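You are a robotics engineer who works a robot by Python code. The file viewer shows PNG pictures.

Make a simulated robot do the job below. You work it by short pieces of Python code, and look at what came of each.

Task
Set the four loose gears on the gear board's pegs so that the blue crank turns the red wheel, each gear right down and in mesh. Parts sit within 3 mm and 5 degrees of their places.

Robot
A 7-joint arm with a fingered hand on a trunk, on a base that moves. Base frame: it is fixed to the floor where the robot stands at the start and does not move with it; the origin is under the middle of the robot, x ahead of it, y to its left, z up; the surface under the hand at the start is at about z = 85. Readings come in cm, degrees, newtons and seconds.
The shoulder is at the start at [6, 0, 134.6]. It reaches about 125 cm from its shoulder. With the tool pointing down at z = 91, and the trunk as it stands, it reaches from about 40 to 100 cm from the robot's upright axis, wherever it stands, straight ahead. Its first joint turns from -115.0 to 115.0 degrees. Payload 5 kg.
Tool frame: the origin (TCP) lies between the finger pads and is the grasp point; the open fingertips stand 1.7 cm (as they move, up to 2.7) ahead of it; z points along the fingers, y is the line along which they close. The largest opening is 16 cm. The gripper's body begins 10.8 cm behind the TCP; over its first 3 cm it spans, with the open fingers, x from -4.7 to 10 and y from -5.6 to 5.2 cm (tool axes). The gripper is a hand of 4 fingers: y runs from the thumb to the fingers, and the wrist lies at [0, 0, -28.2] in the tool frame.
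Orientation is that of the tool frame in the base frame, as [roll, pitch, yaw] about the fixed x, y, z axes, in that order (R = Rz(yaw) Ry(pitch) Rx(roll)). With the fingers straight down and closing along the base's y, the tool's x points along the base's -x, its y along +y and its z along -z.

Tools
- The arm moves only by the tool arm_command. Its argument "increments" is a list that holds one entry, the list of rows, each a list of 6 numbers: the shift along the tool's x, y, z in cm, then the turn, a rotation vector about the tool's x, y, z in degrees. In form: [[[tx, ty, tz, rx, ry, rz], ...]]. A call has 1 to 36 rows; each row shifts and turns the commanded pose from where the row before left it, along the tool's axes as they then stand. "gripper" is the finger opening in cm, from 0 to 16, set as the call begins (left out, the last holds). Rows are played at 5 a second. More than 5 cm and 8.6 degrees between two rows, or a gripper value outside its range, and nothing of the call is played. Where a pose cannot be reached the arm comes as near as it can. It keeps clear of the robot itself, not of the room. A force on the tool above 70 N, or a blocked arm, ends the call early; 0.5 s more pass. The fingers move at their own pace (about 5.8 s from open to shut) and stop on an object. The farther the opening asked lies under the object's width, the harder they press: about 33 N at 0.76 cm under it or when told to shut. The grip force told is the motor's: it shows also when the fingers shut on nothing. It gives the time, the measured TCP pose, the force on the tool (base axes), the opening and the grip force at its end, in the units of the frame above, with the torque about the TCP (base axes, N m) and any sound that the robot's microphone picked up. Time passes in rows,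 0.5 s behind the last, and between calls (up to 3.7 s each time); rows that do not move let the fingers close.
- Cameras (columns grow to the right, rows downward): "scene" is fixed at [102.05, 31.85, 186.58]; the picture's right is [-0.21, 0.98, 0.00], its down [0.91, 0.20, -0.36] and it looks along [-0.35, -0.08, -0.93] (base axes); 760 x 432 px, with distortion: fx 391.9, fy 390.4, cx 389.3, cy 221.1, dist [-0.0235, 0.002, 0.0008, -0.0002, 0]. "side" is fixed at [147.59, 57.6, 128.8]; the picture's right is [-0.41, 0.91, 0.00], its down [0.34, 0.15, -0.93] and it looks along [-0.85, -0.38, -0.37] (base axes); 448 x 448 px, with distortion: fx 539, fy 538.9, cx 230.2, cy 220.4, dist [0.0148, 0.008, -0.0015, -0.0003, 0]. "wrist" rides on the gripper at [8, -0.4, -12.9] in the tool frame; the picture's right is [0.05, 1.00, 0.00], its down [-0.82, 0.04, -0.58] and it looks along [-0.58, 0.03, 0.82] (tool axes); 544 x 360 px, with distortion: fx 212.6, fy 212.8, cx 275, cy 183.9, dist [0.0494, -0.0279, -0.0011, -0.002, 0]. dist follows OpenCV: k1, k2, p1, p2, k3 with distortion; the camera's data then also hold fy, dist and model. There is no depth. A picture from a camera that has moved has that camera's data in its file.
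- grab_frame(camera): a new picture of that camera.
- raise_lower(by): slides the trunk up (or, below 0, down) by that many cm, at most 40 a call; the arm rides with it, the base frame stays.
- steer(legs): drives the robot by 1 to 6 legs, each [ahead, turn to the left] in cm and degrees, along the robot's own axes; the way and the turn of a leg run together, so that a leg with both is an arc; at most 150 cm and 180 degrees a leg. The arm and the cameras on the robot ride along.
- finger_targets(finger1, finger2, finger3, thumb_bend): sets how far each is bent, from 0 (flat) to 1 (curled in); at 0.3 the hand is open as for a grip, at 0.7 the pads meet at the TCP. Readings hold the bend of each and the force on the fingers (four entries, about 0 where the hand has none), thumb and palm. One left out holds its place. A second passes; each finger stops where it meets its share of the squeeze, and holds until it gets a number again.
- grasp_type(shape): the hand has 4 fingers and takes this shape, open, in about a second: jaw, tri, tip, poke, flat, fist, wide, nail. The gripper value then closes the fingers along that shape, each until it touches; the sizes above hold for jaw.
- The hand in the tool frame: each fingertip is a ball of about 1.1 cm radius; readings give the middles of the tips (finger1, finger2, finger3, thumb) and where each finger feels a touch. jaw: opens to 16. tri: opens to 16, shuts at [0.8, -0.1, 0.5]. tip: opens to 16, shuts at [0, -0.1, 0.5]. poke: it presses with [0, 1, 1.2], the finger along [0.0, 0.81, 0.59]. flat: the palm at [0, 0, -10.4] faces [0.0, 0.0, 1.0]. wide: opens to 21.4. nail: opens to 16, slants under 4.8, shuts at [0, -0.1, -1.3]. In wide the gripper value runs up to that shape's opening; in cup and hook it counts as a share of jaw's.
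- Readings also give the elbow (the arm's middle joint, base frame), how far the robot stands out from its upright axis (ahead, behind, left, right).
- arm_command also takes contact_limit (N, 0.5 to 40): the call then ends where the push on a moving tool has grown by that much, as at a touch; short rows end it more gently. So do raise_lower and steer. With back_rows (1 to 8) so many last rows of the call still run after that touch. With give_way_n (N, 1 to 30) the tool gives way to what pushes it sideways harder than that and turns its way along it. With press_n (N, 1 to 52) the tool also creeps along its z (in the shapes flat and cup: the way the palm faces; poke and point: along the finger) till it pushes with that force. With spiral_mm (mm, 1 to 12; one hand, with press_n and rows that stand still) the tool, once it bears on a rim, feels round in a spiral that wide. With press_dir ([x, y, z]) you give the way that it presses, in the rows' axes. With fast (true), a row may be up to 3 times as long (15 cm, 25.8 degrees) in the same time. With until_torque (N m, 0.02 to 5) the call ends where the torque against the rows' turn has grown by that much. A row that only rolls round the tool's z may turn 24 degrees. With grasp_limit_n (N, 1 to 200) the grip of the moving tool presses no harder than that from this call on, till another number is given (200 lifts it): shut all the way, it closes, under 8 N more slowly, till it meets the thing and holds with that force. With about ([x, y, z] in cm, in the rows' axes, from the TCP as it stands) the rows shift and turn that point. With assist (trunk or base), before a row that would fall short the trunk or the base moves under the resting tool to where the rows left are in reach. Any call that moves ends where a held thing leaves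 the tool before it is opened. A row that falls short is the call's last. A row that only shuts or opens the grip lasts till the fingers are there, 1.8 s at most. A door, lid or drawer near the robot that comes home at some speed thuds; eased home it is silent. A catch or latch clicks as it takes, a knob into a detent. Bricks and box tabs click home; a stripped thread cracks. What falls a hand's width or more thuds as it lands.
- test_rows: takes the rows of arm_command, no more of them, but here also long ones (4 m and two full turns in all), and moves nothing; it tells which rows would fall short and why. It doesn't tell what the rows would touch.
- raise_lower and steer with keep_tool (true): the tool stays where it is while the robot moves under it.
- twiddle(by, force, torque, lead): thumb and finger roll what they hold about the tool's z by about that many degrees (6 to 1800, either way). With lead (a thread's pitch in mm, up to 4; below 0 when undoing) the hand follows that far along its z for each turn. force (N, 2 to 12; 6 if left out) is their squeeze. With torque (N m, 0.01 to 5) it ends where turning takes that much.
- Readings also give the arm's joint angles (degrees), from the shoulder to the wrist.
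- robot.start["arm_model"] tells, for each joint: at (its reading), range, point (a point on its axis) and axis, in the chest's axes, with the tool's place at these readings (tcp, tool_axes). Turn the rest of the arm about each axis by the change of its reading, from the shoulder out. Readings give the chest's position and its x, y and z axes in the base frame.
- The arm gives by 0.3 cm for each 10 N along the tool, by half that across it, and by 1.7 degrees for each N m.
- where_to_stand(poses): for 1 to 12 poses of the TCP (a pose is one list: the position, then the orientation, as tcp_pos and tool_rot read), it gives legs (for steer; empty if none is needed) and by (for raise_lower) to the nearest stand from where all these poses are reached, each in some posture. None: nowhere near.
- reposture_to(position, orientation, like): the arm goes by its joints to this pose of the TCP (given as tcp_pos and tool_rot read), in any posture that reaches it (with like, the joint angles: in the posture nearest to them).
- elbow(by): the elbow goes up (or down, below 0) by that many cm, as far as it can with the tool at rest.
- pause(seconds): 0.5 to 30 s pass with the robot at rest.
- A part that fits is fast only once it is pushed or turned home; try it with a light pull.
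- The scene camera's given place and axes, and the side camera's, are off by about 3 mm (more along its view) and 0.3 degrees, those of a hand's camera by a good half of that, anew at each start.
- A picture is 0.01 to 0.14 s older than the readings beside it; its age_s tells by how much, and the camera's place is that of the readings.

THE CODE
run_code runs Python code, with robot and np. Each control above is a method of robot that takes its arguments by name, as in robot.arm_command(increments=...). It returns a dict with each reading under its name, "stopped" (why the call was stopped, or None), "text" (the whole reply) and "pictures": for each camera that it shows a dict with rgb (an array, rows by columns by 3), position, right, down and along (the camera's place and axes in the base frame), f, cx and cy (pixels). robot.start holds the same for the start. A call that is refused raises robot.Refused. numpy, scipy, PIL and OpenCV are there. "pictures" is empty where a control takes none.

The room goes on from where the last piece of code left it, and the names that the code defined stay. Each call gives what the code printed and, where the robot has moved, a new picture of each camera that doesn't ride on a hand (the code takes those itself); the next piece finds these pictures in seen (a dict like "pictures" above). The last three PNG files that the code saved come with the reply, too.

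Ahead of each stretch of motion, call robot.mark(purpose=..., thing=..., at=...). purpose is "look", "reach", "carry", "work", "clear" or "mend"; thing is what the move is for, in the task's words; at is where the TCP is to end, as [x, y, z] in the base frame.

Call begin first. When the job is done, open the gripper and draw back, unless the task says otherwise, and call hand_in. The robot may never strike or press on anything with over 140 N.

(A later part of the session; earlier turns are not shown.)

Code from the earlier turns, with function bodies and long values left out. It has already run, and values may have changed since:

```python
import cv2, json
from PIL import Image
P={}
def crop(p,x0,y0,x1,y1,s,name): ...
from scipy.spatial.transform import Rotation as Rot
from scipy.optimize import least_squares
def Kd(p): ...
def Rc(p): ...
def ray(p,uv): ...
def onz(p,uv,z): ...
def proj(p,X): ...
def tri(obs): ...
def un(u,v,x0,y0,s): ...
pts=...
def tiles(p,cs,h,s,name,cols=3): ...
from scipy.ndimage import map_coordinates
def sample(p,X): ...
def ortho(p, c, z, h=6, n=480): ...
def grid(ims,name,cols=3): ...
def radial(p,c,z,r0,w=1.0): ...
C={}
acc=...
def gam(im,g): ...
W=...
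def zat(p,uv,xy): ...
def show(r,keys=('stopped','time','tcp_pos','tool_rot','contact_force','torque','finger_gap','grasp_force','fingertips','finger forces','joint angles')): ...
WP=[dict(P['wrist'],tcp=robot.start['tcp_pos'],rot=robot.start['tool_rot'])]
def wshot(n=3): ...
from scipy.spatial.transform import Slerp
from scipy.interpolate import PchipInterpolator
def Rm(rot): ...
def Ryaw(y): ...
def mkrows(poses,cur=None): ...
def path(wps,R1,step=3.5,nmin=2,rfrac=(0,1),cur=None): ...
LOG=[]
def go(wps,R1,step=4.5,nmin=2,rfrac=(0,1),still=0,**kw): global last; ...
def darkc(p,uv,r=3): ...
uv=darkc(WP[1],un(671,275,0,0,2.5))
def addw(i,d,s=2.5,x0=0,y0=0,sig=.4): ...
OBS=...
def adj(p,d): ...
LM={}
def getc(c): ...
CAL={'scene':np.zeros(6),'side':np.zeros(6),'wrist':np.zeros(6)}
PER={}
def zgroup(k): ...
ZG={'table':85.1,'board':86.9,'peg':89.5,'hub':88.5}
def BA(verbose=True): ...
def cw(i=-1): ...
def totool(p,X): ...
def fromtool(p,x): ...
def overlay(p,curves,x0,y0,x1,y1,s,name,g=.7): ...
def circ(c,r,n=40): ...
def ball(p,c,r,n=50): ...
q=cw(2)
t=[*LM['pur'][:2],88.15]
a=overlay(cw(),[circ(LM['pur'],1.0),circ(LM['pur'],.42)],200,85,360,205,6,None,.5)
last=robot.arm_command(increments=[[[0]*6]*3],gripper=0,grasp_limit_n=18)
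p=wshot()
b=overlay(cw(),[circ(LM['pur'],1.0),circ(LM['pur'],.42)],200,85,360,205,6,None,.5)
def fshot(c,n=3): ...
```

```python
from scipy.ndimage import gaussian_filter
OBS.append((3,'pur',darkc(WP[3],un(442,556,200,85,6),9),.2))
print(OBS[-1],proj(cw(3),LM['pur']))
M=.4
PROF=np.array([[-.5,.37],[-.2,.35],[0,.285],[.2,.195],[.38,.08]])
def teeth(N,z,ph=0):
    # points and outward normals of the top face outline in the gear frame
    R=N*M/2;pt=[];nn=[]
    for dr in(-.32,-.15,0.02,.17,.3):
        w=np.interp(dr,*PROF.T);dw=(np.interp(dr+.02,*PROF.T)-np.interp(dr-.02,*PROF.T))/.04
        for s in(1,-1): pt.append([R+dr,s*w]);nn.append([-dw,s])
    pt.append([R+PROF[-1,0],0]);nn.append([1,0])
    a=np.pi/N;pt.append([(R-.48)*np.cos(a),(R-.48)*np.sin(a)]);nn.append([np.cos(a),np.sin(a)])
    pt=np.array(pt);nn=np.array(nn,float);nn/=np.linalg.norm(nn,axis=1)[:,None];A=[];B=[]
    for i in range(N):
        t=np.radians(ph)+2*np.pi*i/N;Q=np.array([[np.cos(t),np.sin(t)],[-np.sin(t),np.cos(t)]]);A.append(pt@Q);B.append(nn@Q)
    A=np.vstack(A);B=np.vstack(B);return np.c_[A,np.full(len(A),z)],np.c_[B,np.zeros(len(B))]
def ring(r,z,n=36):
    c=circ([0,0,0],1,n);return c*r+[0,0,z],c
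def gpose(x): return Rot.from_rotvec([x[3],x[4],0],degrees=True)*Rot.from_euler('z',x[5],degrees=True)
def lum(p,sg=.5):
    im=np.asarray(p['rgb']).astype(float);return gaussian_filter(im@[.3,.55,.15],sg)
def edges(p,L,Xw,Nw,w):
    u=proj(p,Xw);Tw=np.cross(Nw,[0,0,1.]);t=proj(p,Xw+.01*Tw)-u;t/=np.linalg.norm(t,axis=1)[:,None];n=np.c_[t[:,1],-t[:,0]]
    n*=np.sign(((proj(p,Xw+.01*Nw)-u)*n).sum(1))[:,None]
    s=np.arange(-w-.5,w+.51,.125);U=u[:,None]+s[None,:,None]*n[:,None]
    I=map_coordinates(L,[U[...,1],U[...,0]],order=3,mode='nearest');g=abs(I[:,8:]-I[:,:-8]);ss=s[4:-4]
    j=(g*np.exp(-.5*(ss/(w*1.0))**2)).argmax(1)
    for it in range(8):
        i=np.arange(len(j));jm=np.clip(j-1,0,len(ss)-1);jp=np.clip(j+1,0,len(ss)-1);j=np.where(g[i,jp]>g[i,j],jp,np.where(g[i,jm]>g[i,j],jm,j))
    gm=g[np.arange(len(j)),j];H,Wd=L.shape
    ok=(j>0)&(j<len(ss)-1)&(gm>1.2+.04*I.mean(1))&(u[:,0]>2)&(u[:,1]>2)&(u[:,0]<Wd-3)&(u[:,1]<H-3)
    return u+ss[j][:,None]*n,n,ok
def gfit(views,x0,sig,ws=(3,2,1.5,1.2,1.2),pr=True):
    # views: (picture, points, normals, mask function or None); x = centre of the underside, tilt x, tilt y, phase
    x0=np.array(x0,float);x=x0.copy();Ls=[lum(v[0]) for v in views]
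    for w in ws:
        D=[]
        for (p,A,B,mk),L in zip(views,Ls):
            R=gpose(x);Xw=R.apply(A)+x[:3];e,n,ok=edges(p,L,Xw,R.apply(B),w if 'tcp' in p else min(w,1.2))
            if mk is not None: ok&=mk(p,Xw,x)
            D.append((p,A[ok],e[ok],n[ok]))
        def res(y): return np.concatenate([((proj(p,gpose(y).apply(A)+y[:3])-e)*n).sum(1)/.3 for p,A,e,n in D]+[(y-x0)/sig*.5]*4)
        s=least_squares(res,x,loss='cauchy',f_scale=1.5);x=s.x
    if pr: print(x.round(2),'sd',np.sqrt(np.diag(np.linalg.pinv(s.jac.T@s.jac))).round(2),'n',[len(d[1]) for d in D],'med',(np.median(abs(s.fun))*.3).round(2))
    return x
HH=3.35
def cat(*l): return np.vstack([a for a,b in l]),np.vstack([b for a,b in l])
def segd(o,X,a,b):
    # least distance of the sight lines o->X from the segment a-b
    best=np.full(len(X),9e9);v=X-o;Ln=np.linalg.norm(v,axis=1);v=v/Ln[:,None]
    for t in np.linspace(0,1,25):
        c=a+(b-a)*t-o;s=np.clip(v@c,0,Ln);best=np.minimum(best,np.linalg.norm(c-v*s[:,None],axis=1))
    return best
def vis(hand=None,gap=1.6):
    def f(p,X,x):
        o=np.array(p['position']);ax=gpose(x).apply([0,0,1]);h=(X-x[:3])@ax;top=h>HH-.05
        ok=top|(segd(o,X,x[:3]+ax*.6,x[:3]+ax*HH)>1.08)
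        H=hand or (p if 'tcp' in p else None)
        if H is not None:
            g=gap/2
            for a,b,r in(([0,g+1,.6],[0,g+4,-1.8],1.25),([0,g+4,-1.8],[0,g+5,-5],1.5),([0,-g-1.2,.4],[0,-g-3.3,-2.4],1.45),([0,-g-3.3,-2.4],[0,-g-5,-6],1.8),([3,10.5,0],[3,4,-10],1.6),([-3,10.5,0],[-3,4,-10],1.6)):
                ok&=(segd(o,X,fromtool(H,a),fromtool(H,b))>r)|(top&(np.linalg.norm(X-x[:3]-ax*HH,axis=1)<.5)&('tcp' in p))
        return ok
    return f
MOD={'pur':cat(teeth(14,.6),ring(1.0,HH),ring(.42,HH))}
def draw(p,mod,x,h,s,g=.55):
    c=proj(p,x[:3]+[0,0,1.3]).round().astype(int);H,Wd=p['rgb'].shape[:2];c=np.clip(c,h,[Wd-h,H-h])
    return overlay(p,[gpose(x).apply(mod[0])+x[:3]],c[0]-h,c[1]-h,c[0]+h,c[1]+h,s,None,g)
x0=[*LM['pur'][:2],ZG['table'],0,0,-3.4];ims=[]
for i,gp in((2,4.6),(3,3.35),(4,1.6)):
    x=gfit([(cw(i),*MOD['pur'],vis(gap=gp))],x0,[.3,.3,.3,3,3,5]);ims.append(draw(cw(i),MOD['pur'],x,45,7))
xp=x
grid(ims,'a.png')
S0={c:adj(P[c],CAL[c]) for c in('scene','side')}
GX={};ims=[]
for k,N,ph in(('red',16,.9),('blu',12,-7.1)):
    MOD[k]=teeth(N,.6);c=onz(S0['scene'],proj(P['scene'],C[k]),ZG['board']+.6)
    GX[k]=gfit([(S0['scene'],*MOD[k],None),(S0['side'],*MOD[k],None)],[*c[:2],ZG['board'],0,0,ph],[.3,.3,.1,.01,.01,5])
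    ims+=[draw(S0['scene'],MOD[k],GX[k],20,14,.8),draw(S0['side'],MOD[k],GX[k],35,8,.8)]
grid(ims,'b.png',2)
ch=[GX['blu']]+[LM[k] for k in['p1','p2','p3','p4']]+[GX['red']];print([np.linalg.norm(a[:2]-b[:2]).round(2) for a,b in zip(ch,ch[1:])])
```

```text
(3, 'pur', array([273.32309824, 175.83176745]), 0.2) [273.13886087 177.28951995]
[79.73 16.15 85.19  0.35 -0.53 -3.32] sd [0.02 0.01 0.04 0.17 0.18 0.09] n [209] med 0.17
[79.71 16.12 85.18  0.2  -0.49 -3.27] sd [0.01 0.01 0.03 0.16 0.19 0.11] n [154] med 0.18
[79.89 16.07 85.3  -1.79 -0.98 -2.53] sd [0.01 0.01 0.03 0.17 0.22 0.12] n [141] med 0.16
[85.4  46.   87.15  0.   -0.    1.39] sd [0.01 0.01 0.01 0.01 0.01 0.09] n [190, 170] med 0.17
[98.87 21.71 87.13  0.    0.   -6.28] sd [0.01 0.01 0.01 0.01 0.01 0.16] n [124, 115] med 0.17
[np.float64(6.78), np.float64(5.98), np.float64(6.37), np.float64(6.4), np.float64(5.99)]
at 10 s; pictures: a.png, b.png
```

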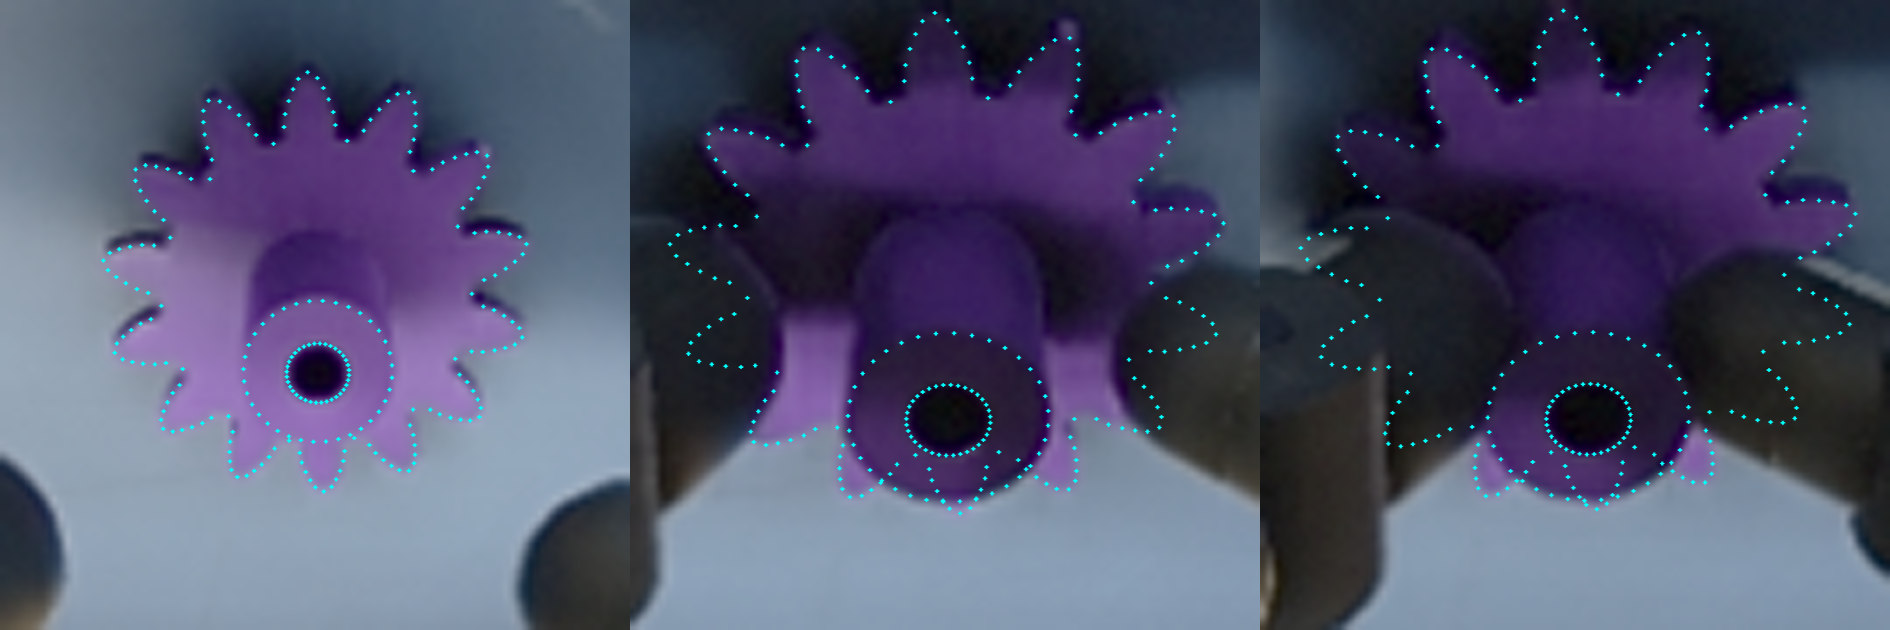

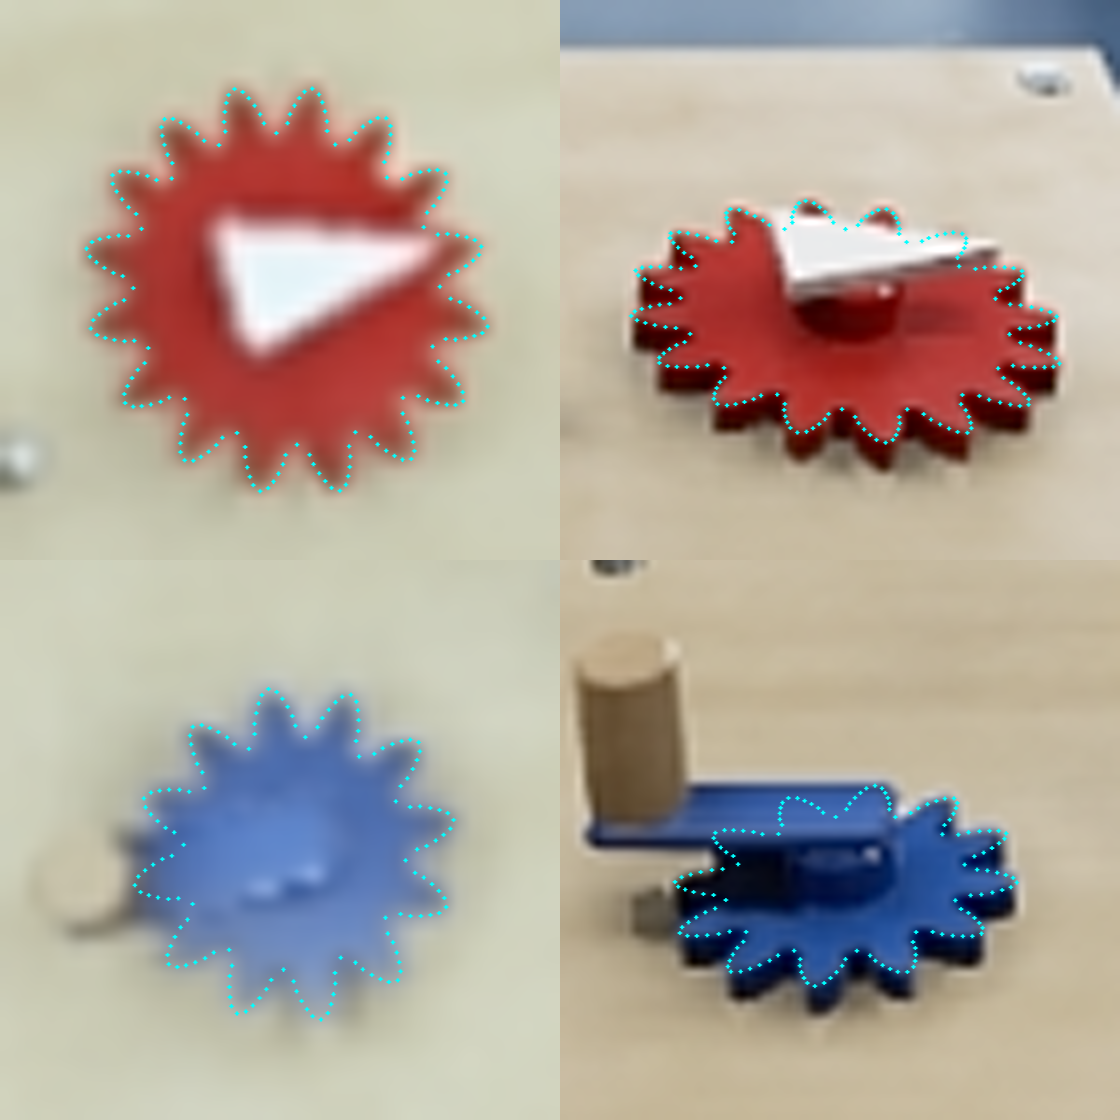

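```python
OBS.pop()
def inhand(H,x):
    R=Rm(H['rot']);return R.inv().apply(x[:3]-np.array(H['tcp'])),R.inv()*gpose(x)
def toolfor(ih,pos,ph):
    R=Rot.from_euler('z',ph,degrees=True)*ih[1].inv();return np.array(pos)-R.apply(ih[0]),R
def gearat(ih,H):
    R=Rm(H['rot']);G=R*ih[1];ax=G.apply([0,0,1]);tv=np.cross([0,0,1],ax);tv=tv/max(np.linalg.norm(tv),1e-9)*np.arccos(np.clip(ax[2],-1,1))
    ph=(Rot.from_rotvec(tv).inv()*G).as_rotvec(degrees=True)[2]
    return np.r_[R.apply(ih[0])+H['tcp'],np.degrees(tv[:2]),ph]
def meshph(cA,NA,cB,NB,b,near):
    th=np.degrees(np.arctan2(cB[1]-cA[1],cB[0]-cA[0]));a=th-(180-NB*(th+180-b))/NA;pt=360/NA
    return near+(a-near+pt/2)%pt-pt/2
ih=inhand(WP[4],xp);ph=meshph(LM['p4'],14,GX['red'],16,GX['red'][5],xp[5]);print(ih[0],ph)
t,R=toolfor(ih,[*LM['p4'][:2],98.3],ph);print(t,R.as_euler('xyz',degrees=True))
robot.mark(purpose='carry',thing='purple gear',at=[float(t[0]),float(t[1]),89.9])
s=np.array(last['tcp_pos'])
go([s+[.1,.3,5],[s[0]+2.5,s[1]+6.5,99],t],R,rfrac=(.15,1))
p=wshot();crop(gam(p['rgb'],.8),0,0,544,360,3,'c.png')
sd=fshot('side')
x=gfit([(cw(),*MOD['pur'],vis())],gearat(ih,p),[.3,.3,.3,3,3,5]);print(gearat(ih,p).round(2))
x2=gfit([(cw(),*MOD['pur'],vis()),(sd,*MOD['pur'],vis(p))],x,[.3,.3,.3,3,3,5])
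grid([draw(cw(),MOD['pur'],x2,48,7),draw(sd,MOD['pur'],x2,28,12)],'a.png',2)
```

```text
[-0.31145898  0.14724592  2.81583151] -10.119623778257854
[ 89.31500423  41.42513824 101.11332809] [ 178.40529543   -0.51479355 -170.57598995]
{'stopped': None, 'time': 12.8, 'tcp_pos': [89.36, 41.53, 101.23], 'tool_rot': [178.2, -0.5, -170.6], 'contact_force': [-0.9, -0.4, -0.3], 'torque': [0.03, -0.01, -0.01], 'finger_gap': 1.58, 'grasp_force': 17.6, 'fingertips': [[2.97, 9.78, 0.35], [0.0, 1.64, 0.57], [-2.97, 9.77, 0.36], [-0.03, -1.94, 0.31]], 'finger forces': [0.1, 14.9, 0.1, 0.0, 14.2, 0.1], 'joint angles': [-0.9, 59.8, 16.0, 73.1, -15.9, 49.2, -62.8]}
[89.56 41.77 98.32  0.24  0.12 -9.95] sd [0.01 0.01 0.03 0.16 0.23 0.13] n [143] med 0.16
[ 89.6   41.81  98.42   0.2    0.02 -10.15]
[ 89.51  41.71  98.44  -0.27  -0.09 -10.65] sd [0.01 0.01 0.   0.11 0.19 0.11] n [145, 152] med 0.21
at 13 s; pictures: scene, side, c.png, a.png
```

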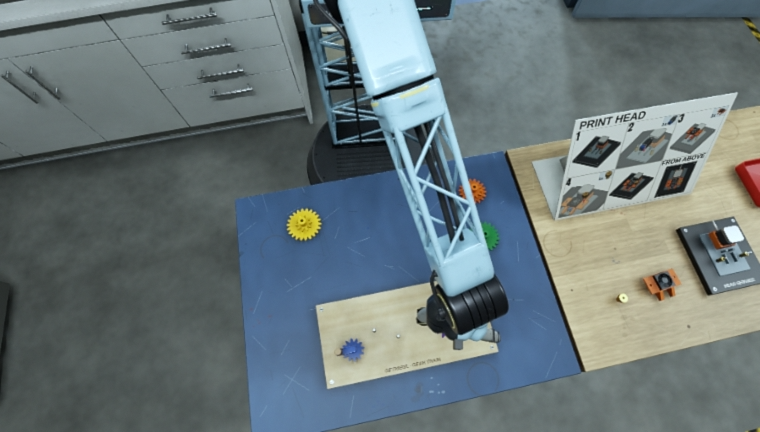

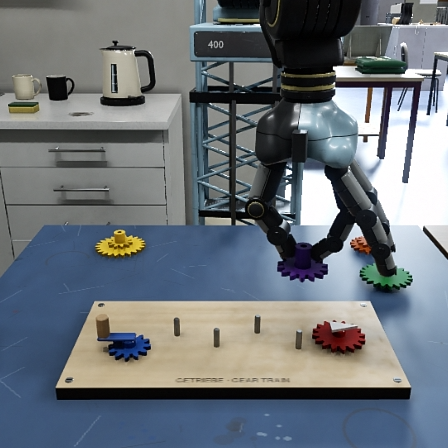

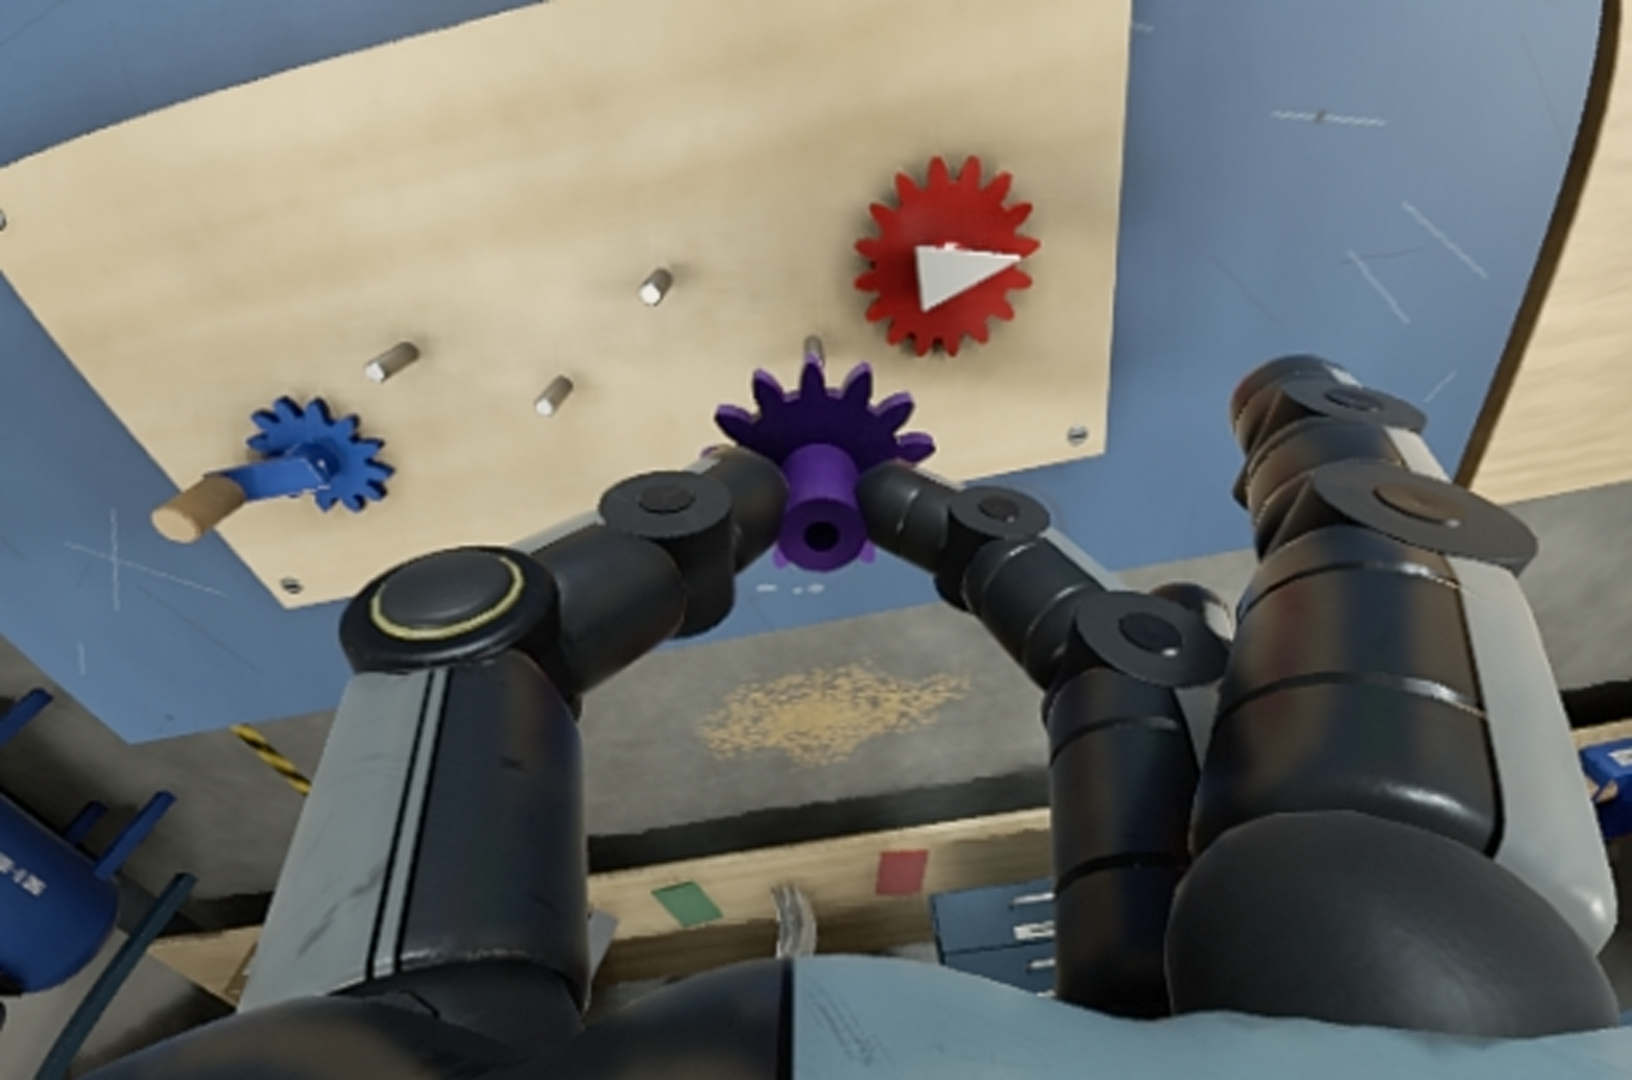

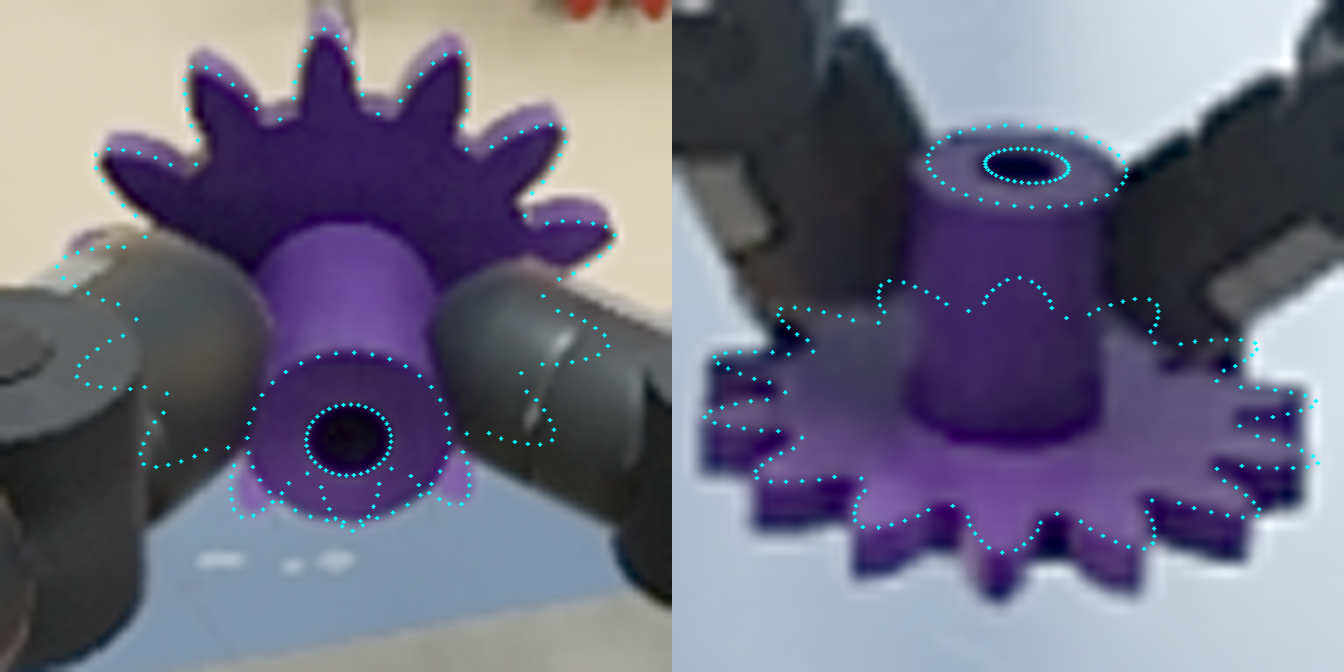

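```python
def pegc(k): return [circ(LM[k],.3,14),circ([*LM[k][:2],ZG['board']],.4,18)]
q=cw(5);ims=[];org={}
for k in['p1','p2','p3','p4','s3','s4']:
    c=proj(q,LM[k]-[0,0,1.2*(k[0]=='p')]).round().astype(int);org[k]=c-14
    ims.append(overlay(q,pegc(k) if k[0]=='p' else [circ(LM[k],.45,16)],c[0]-14,c[1]-14,c[0]+14,c[1]+14,18,None,1.3))
grid(ims,'a.png');print(org)
ims=[]
for k in['p1','p2','p3','p4']:
    c=proj(S0['side'],LM[k]-[0,0,1.2]).round().astype(int)
    ims.append(overlay(S0['side'],pegc(k),c[0]-14,c[1]-14,c[0]+14,c[1]+14,14,None,1))
for k in['p1','p2','p3','p4']:
    c=proj(S0['scene'],LM[k]-[0,0,1.2]).round().astype(int)
    ims.append(overlay(S0['scene'],pegc(k),c[0]-7,c[1]-7,c[0]+7,c[1]+7,28,None,1.5))
grid(ims,'b.png',4)
```

```text
{'p1': array([115, 106]), 'p2': array([169, 117]), 'p3': array([203,  80]), 'p4': array([255, 103]), 's3': array([344, 130]), 's4': array([ 81, 180])}
at 13 s; pictures: a.png, b.png
```

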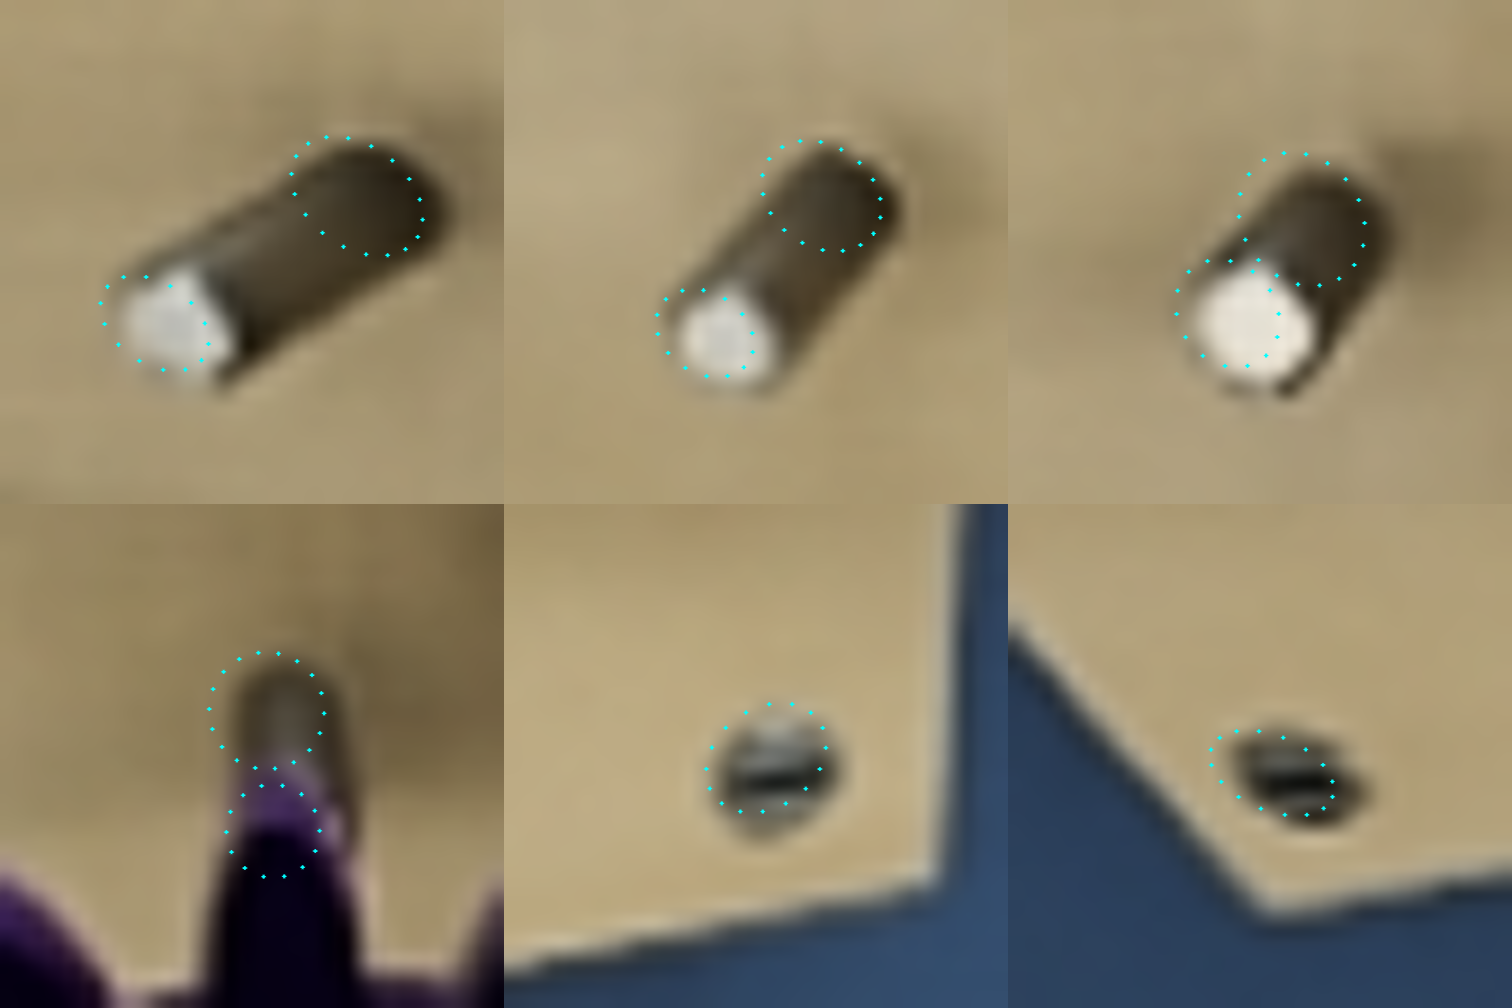

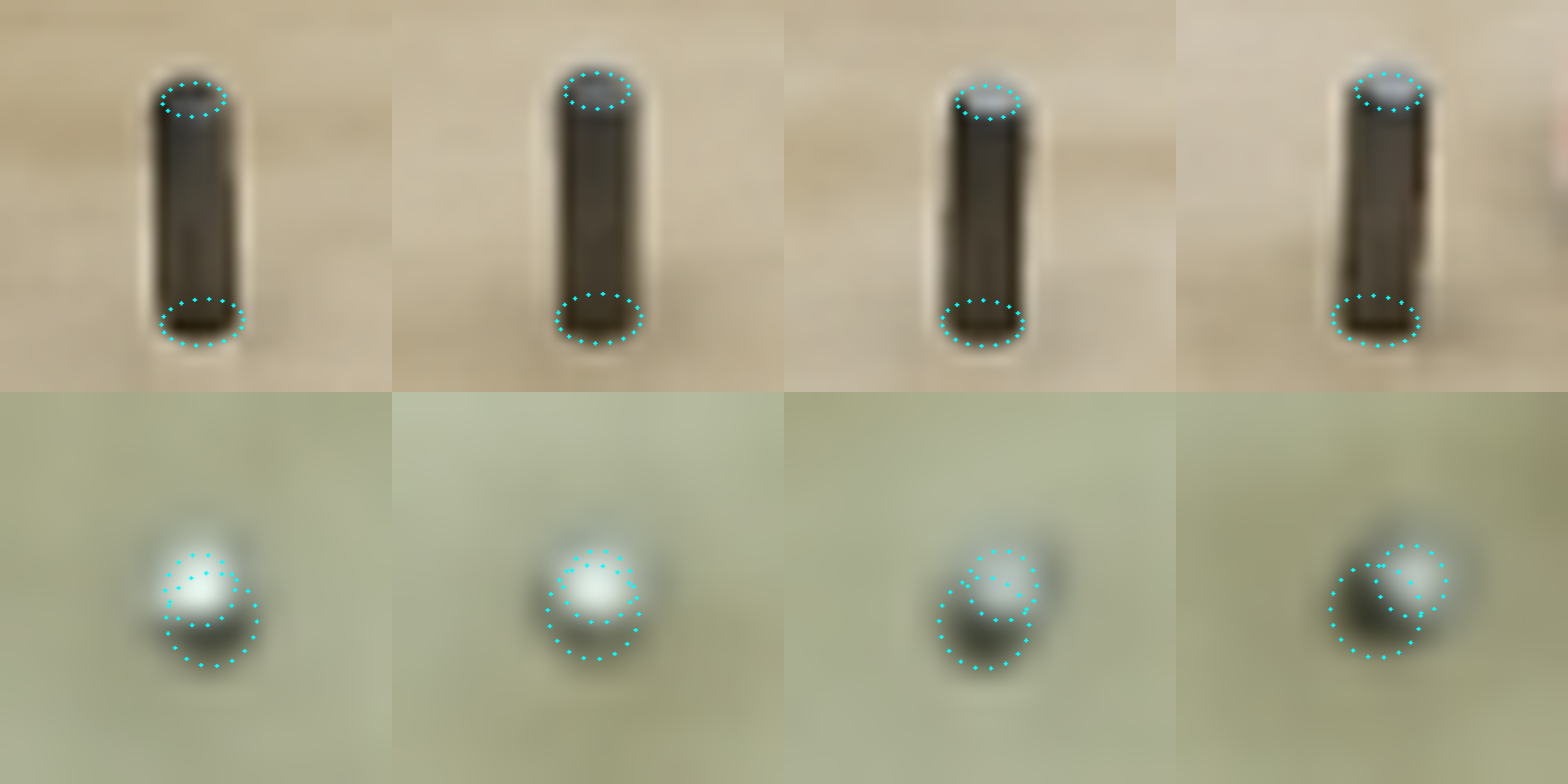

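```python
for k,d in {'p1':{'p1':(172,328),'b1':(382,205)},'p2':{'p2':(221,340),'b2':(338,204)},'p3':{'p3':(243,326),'b3':(315,232)},'p4':{'b4':(289,721)},'s3':{'s3':(274,272),'c3':(436,384)},'s4':{'s4':(291,275),'c4':(257,416)}}.items():
    addw(5,d,18,*org[k],sig=.25)
OBS=[o for o in OBS if not(o[0]=='side' and o[1] in('p1','p2','p3','p4'))]
for k,(a,b) in {'p1':((193,99),(200,322)),'p2':((205,90),(208,320)),'p3':((206,100),(200,324)),'p4':((215,91),(202,321))}.items():
    c=proj(S0['side'],LM[k]-[0,0,1.2]).round().astype(int)-14
    OBS+=[('side',k,un(*a,*c,14),.2),('side','b'+k[1],un(*b,*c,14),.2)]
top=gpose(x2).apply([0,0,HH])+x2[:3]
def holec(p,X,r=.42):
    L=lum(p);A,B=ring(r,0,48);d=np.zeros(2)
    X=np.array(X,float)
    for w in(2.5,1.5,1.2):
        e,n,ok=edges(p,L,A+X,B,w if 'tcp' in p else 1.0);u=proj(p,A+X)
        s=least_squares(lambda y:(((u+y[:2]-e)*n).sum(1)+y[2])[ok],[0,0,0],loss='cauchy',f_scale=.3).x
        X=onz(p,proj(p,X)+s[:2],X[2])
    return proj(p,X)
OBS+=[(5,'held5',holec(cw(5),top),.15),('side','held5',darkc(sd,proj(sd,top),3),.2),(3,'pur',holec(cw(3),LM['pur']),.15)]
print(OBS[-3:],proj(sd,top),proj(cw(5),top))
BA()
S0={c:adj(P[c],CAL[c]) for c in('scene','side')}
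for i,gp in((2,4.6),(3,3.35)):
    q=cw(i);x=gfit([(q,*MOD['pur'],vis(gap=gp))],[*LM['pur'][:2],ZG['hub']-HH,0,0,-3.3],[.3,.3,.001,.001,.001,5])
    Xw=gpose(x).apply(MOD['pur'][0])+x[:3];e,n,ok=edges(q,lum(q),Xw,gpose(x).apply(MOD['pur'][1]),1.5);ok&=vis(gap=gp)(q,Xw,x)
    r=np.where(ok,((e-proj(q,Xw))*n).sum(1),np.nan)*np.linalg.norm(Xw-q['position'],axis=1)/212
    print(np.nanmedian(r[:168].reshape(14,12),0).round(3),np.nanmedian(r[168:204]).round(3),np.nanmedian(r[204:]).round(3))
for k in('red','blu'):
    gfit([(cw(5),*MOD[k],None)],[*GX[k][:2],ZG['board']+.05,0,0,GX[k][5]],[.3,.3,.001,.01,.01,5])
    GX[k]=gfit([(S0['scene'],*MOD[k],None),(S0['side'],*MOD[k],None),(cw(5),*MOD[k],None)],GX[k],[.3,.3,.1,.01,.01,5])
ch=[GX['blu']]+[LM[k] for k in['p1','p2','p3','p4']]+[GX['red']];print([np.linalg.norm(a[:2]-b[:2]).round(2) for a,b in zip(ch,ch[1:])])
```

```text
[(5, 'held5', array([273.43834618, 178.40937427]), 0.15), ('side', 'held5', array([303.27102731, 245.47766677]), 0.2), (3, 'pur', array([272.9581429 , 176.48664234]), 0.15)] [304.07962472 245.30831931] [273.32156627 178.44101081]
scene rms 0.16 {}
side rms 0.15 {}
0 rms 0.33 {}
1 rms 0.3 {}
2 rms 0.24 {}
5 rms 5.55 {'b4': [-0.1, -27.2]}
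3 rms 0.02 {}
scene [-0.11 -0.18 -0.37  0.07  0.23  0.15] [0.25 0.26 0.21 0.15 0.14 0.1 ]
side [-0.13  0.02 -0.49 -0.01 -0.26 -0.02] [0.16 0.19 0.18 0.09 0.09 0.06]
wrist [ 0.07 -0.04  0.09 -0.01 -0.33  0.02] [0.13 0.14 0.17 0.08 0.06 0.07]
{'table': 85.27, 'board': 86.92, 'peg': 89.47, 'hub': 88.55}
yel [69.77 -0.   88.55] [0.14 0.13 0.19]
pur [79.73 16.07 88.55] [0.14 0.13 0.19]
ora [49.6  44.07 88.55] [0.18 0.16 0.19]
grn [62.8  48.86 88.55] [0.14 0.15 0.19]
p1 [93.52 25.69 89.47] [0.14 0.13 0.19]
p2 [93.61 31.71 89.47] [0.14 0.13 0.19]
p3 [88.42 35.46 89.47] [0.14 0.13 0.19]
p4 [89.76 41.79 89.47] [0.14 0.13 0.19]
handle [100.29  18.75  91.82] [0.15 0.14 0.19]
[79.75 16.09 85.2   0.   -0.   -3.34] sd [0.   0.   0.   0.   0.   0.08] n [209] med 0.18
[-0.013 -0.013  0.    -0.007  0.     0.     0.     0.007  0.     0.
 -0.014  0.   ] 0.048 -0.012
[79.75 16.08 85.2   0.   -0.   -3.25] sd [0.   0.   0.   0.   0.   0.09] n [152] med 0.19
[-0.01  -0.019 -0.01  -0.019 -0.005 -0.01   0.005  0.     0.     0.
 -0.005  0.   ] 0.036 -0.013
[85.46 46.08 86.97  0.   -0.    1.43] sd [0.   0.01 0.   0.01 0.01 0.08] n [184] med 0.18
[85.47 46.07 86.99  0.   -0.    1.4 ] sd [0.   0.   0.01 0.01 0.01 0.06] n [191, 170, 182] med 0.18
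[99.   21.71 86.97  0.    0.   -6.12] sd [0.01 0.01 0.   0.01 0.01 0.15] n [119] med 0.09
[99.   21.7  86.99  0.    0.   -6.33] sd [0.01 0.01 0.01 0.01 0.01 0.12] n [123, 117, 121] med 0.2
[np.float64(6.78), np.float64(6.02), np.float64(6.4), np.float64(6.48), np.float64(6.06)]
at 13 s; pictures: none, as the robot has not moved
```

```python
OBS=[o for o in OBS if not(o[0]==5 and o[1]=='b4')];addw(5,{'b4':(289,217)},18,*org['p4'],sig=.25)
BA()
S0={c:adj(P[c],CAL[c]) for c in('scene','side')}
for k in('red','blu'):
    GX[k]=gfit([(S0['scene'],*MOD[k],None),(S0['side'],*MOD[k],None),(cw(5),*MOD[k],None)],GX[k],[.3,.3,.1,.01,.01,5])
ch=[GX['blu']]+[LM[k] for k in['p1','p2','p3','p4']]+[GX['red']];print([np.linalg.norm(a[:2]-b[:2]).round(2) for a,b in zip(ch,ch[1:])])
RH=1.04
MOD['pur']=cat(teeth(14,.6),ring(RH,HH),ring(.41,HH))
sd=fshot('side')
x=gfit([(cw(),*MOD['pur'],vis())],x2,[.3,.3,.3,3,3,5])
x=gfit([(sd,*MOD['pur'],vis(WP[5]))],x,[.3,.3,.001,3,3,5])
x2=gfit([(cw(),*MOD['pur'],vis()),(sd,*MOD['pur'],vis(WP[5]))],x2,[.3,.3,.3,3,3,5]);print(LM['held5'])
```

```text
scene rms 0.15 {}
side rms 0.14 {}
0 rms 0.33 {}
1 rms 0.3 {}
2 rms 0.24 {}
5 rms 0.1 {}
3 rms 0.02 {}
scene [-0.11 -0.19 -0.35  0.07  0.23  0.18] [0.24 0.26 0.21 0.15 0.14 0.1 ]
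side [-0.11  0.   -0.48  0.01 -0.25  0.01] [0.16 0.19 0.17 0.09 0.09 0.06]
wrist [ 0.08 -0.04  0.11 -0.01 -0.34  0.02] [0.13 0.14 0.17 0.08 0.06 0.07]
{'table': 85.26, 'board': 86.92, 'peg': 89.46, 'hub': 88.55}
yel [69.78  0.01 88.55] [0.14 0.13 0.19]
pur [79.73 16.08 88.54] [0.14 0.13 0.19]
ora [49.59 44.06 88.55] [0.18 0.16 0.19]
grn [62.8  48.86 88.55] [0.14 0.15 0.19]
p1 [93.53 25.71 89.46] [0.14 0.13 0.19]
p2 [93.61 31.72 89.46] [0.14 0.13 0.19]
p3 [88.43 35.47 89.46] [0.14 0.13 0.19]
p4 [89.68 41.78 89.46] [0.14 0.13 0.19]
handle [100.29  18.77  91.81] [0.15 0.14 0.19]
[85.48 46.08 87.    0.   -0.    1.43] sd [0.   0.   0.01 0.01 0.01 0.06] n [191, 168, 184] med 0.18
[99.   21.72 86.99  0.    0.   -6.33] sd [0.01 0.01 0.01 0.01 0.01 0.12] n [123, 117, 121] med 0.2
[np.float64(6.77), np.float64(6.01), np.float64(6.4), np.float64(6.43), np.float64(6.01)]
[89.63 41.71 98.24  0.12  0.46 -9.97] sd [0.01 0.01 0.02 0.15 0.17 0.12] n [140] med 0.08
[89.37 41.63 98.24  0.06  0.98 -9.97] sd [0.02 0.02 0.   0.26 0.28 0.44] n [152] med 0.13
[ 89.58  41.69  98.33   0.12   0.41 -10.02] sd [0.01 0.   0.   0.1  0.15 0.09] n [142, 156] med 0.18
[ 89.61646226  41.69389246 101.66442728]
at 13 s; pictures: none, as the robot has not moved
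```

```python
x2[:3]=[89.60,41.70,98.30]
ih=inhand(WP[5],x2);PG={k:LM[k].copy() for k in['p1','p2','p3','p4']};PG['p4'][1]-=.02
ph=meshph(PG['p4'],14,GX['red'],16,GX['red'][5],x2[5])
t,R=toolfor(ih,[*PG['p4'][:2],ZG['peg']+.6],ph);print(t,R.as_euler('xyz',degrees=True),ph)
go([t],R,nmin=5)
p=wshot();sd=fshot('side');print(gearat(ih,p).round(2))
x=gfit([(cw(),*MOD['pur'],vis())],gearat(ih,p),[.3,.3,.3,3,3,5])
x2=gfit([(cw(),*MOD['pur'],vis()),(sd,*MOD['pur'],vis(p))],x,[.3,.3,.3,3,3,5])
xr=gfit([(cw(),*MOD['red'],None)],GX['red'],[.3,.3,.001,.01,.01,5])
overlay(cw(),sum([pegc(k) for k in PG],[]),0,0,544,360,3,'c.png',.8)
overlay(sd,pegc('p4')+[gpose(x2).apply(MOD['pur'][0])+x2[:3]],255,285,375,365,11,'a.png',.7);
```

```text
[89.41656734 41.59769396 92.99106192] [ 178.38981634   -0.11149601 -170.29613872] -9.718860893560208
{'stopped': None, 'time': 14.1, 'tcp_pos': [89.54, 41.56, 92.82], 'tool_rot': [178.2, -0.1, -170.5], 'contact_force': [0.0, 0.1, -0.8], 'torque': [0.02, 0.0, 0.0], 'finger_gap': 1.58, 'grasp_force': 18.2, 'fingertips': [[2.97, 9.78, 0.35], [0.0, 1.64, 0.57], [-2.97, 9.77, 0.36], [-0.03, -1.87, 0.4]], 'finger forces': [0.1, 14.9, 0.0, 0.0, 14.2, 0.0], 'joint angles': [-1.7, 66.3, 14.8, 71.0, -16.9, 44.2, -62.5]}
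[89.8  41.73 89.89  0.19  0.02 -9.92]
[89.69 41.72 89.93  0.3  -0.07 -9.88] sd [0.01 0.01 0.02 0.16 0.17 0.13] n [143] med 0.07
[89.66 41.71 89.98  0.29  0.02 -9.93] sd [0.01 0.   0.   0.1  0.14 0.09] n [143, 161] med 0.08
[85.37 46.04 87.    0.   -0.    1.41] sd [0.   0.   0.   0.01 0.01 0.05] n [164] med 0.17
at 14 s; pictures: scene, side, c.png, a.png
```

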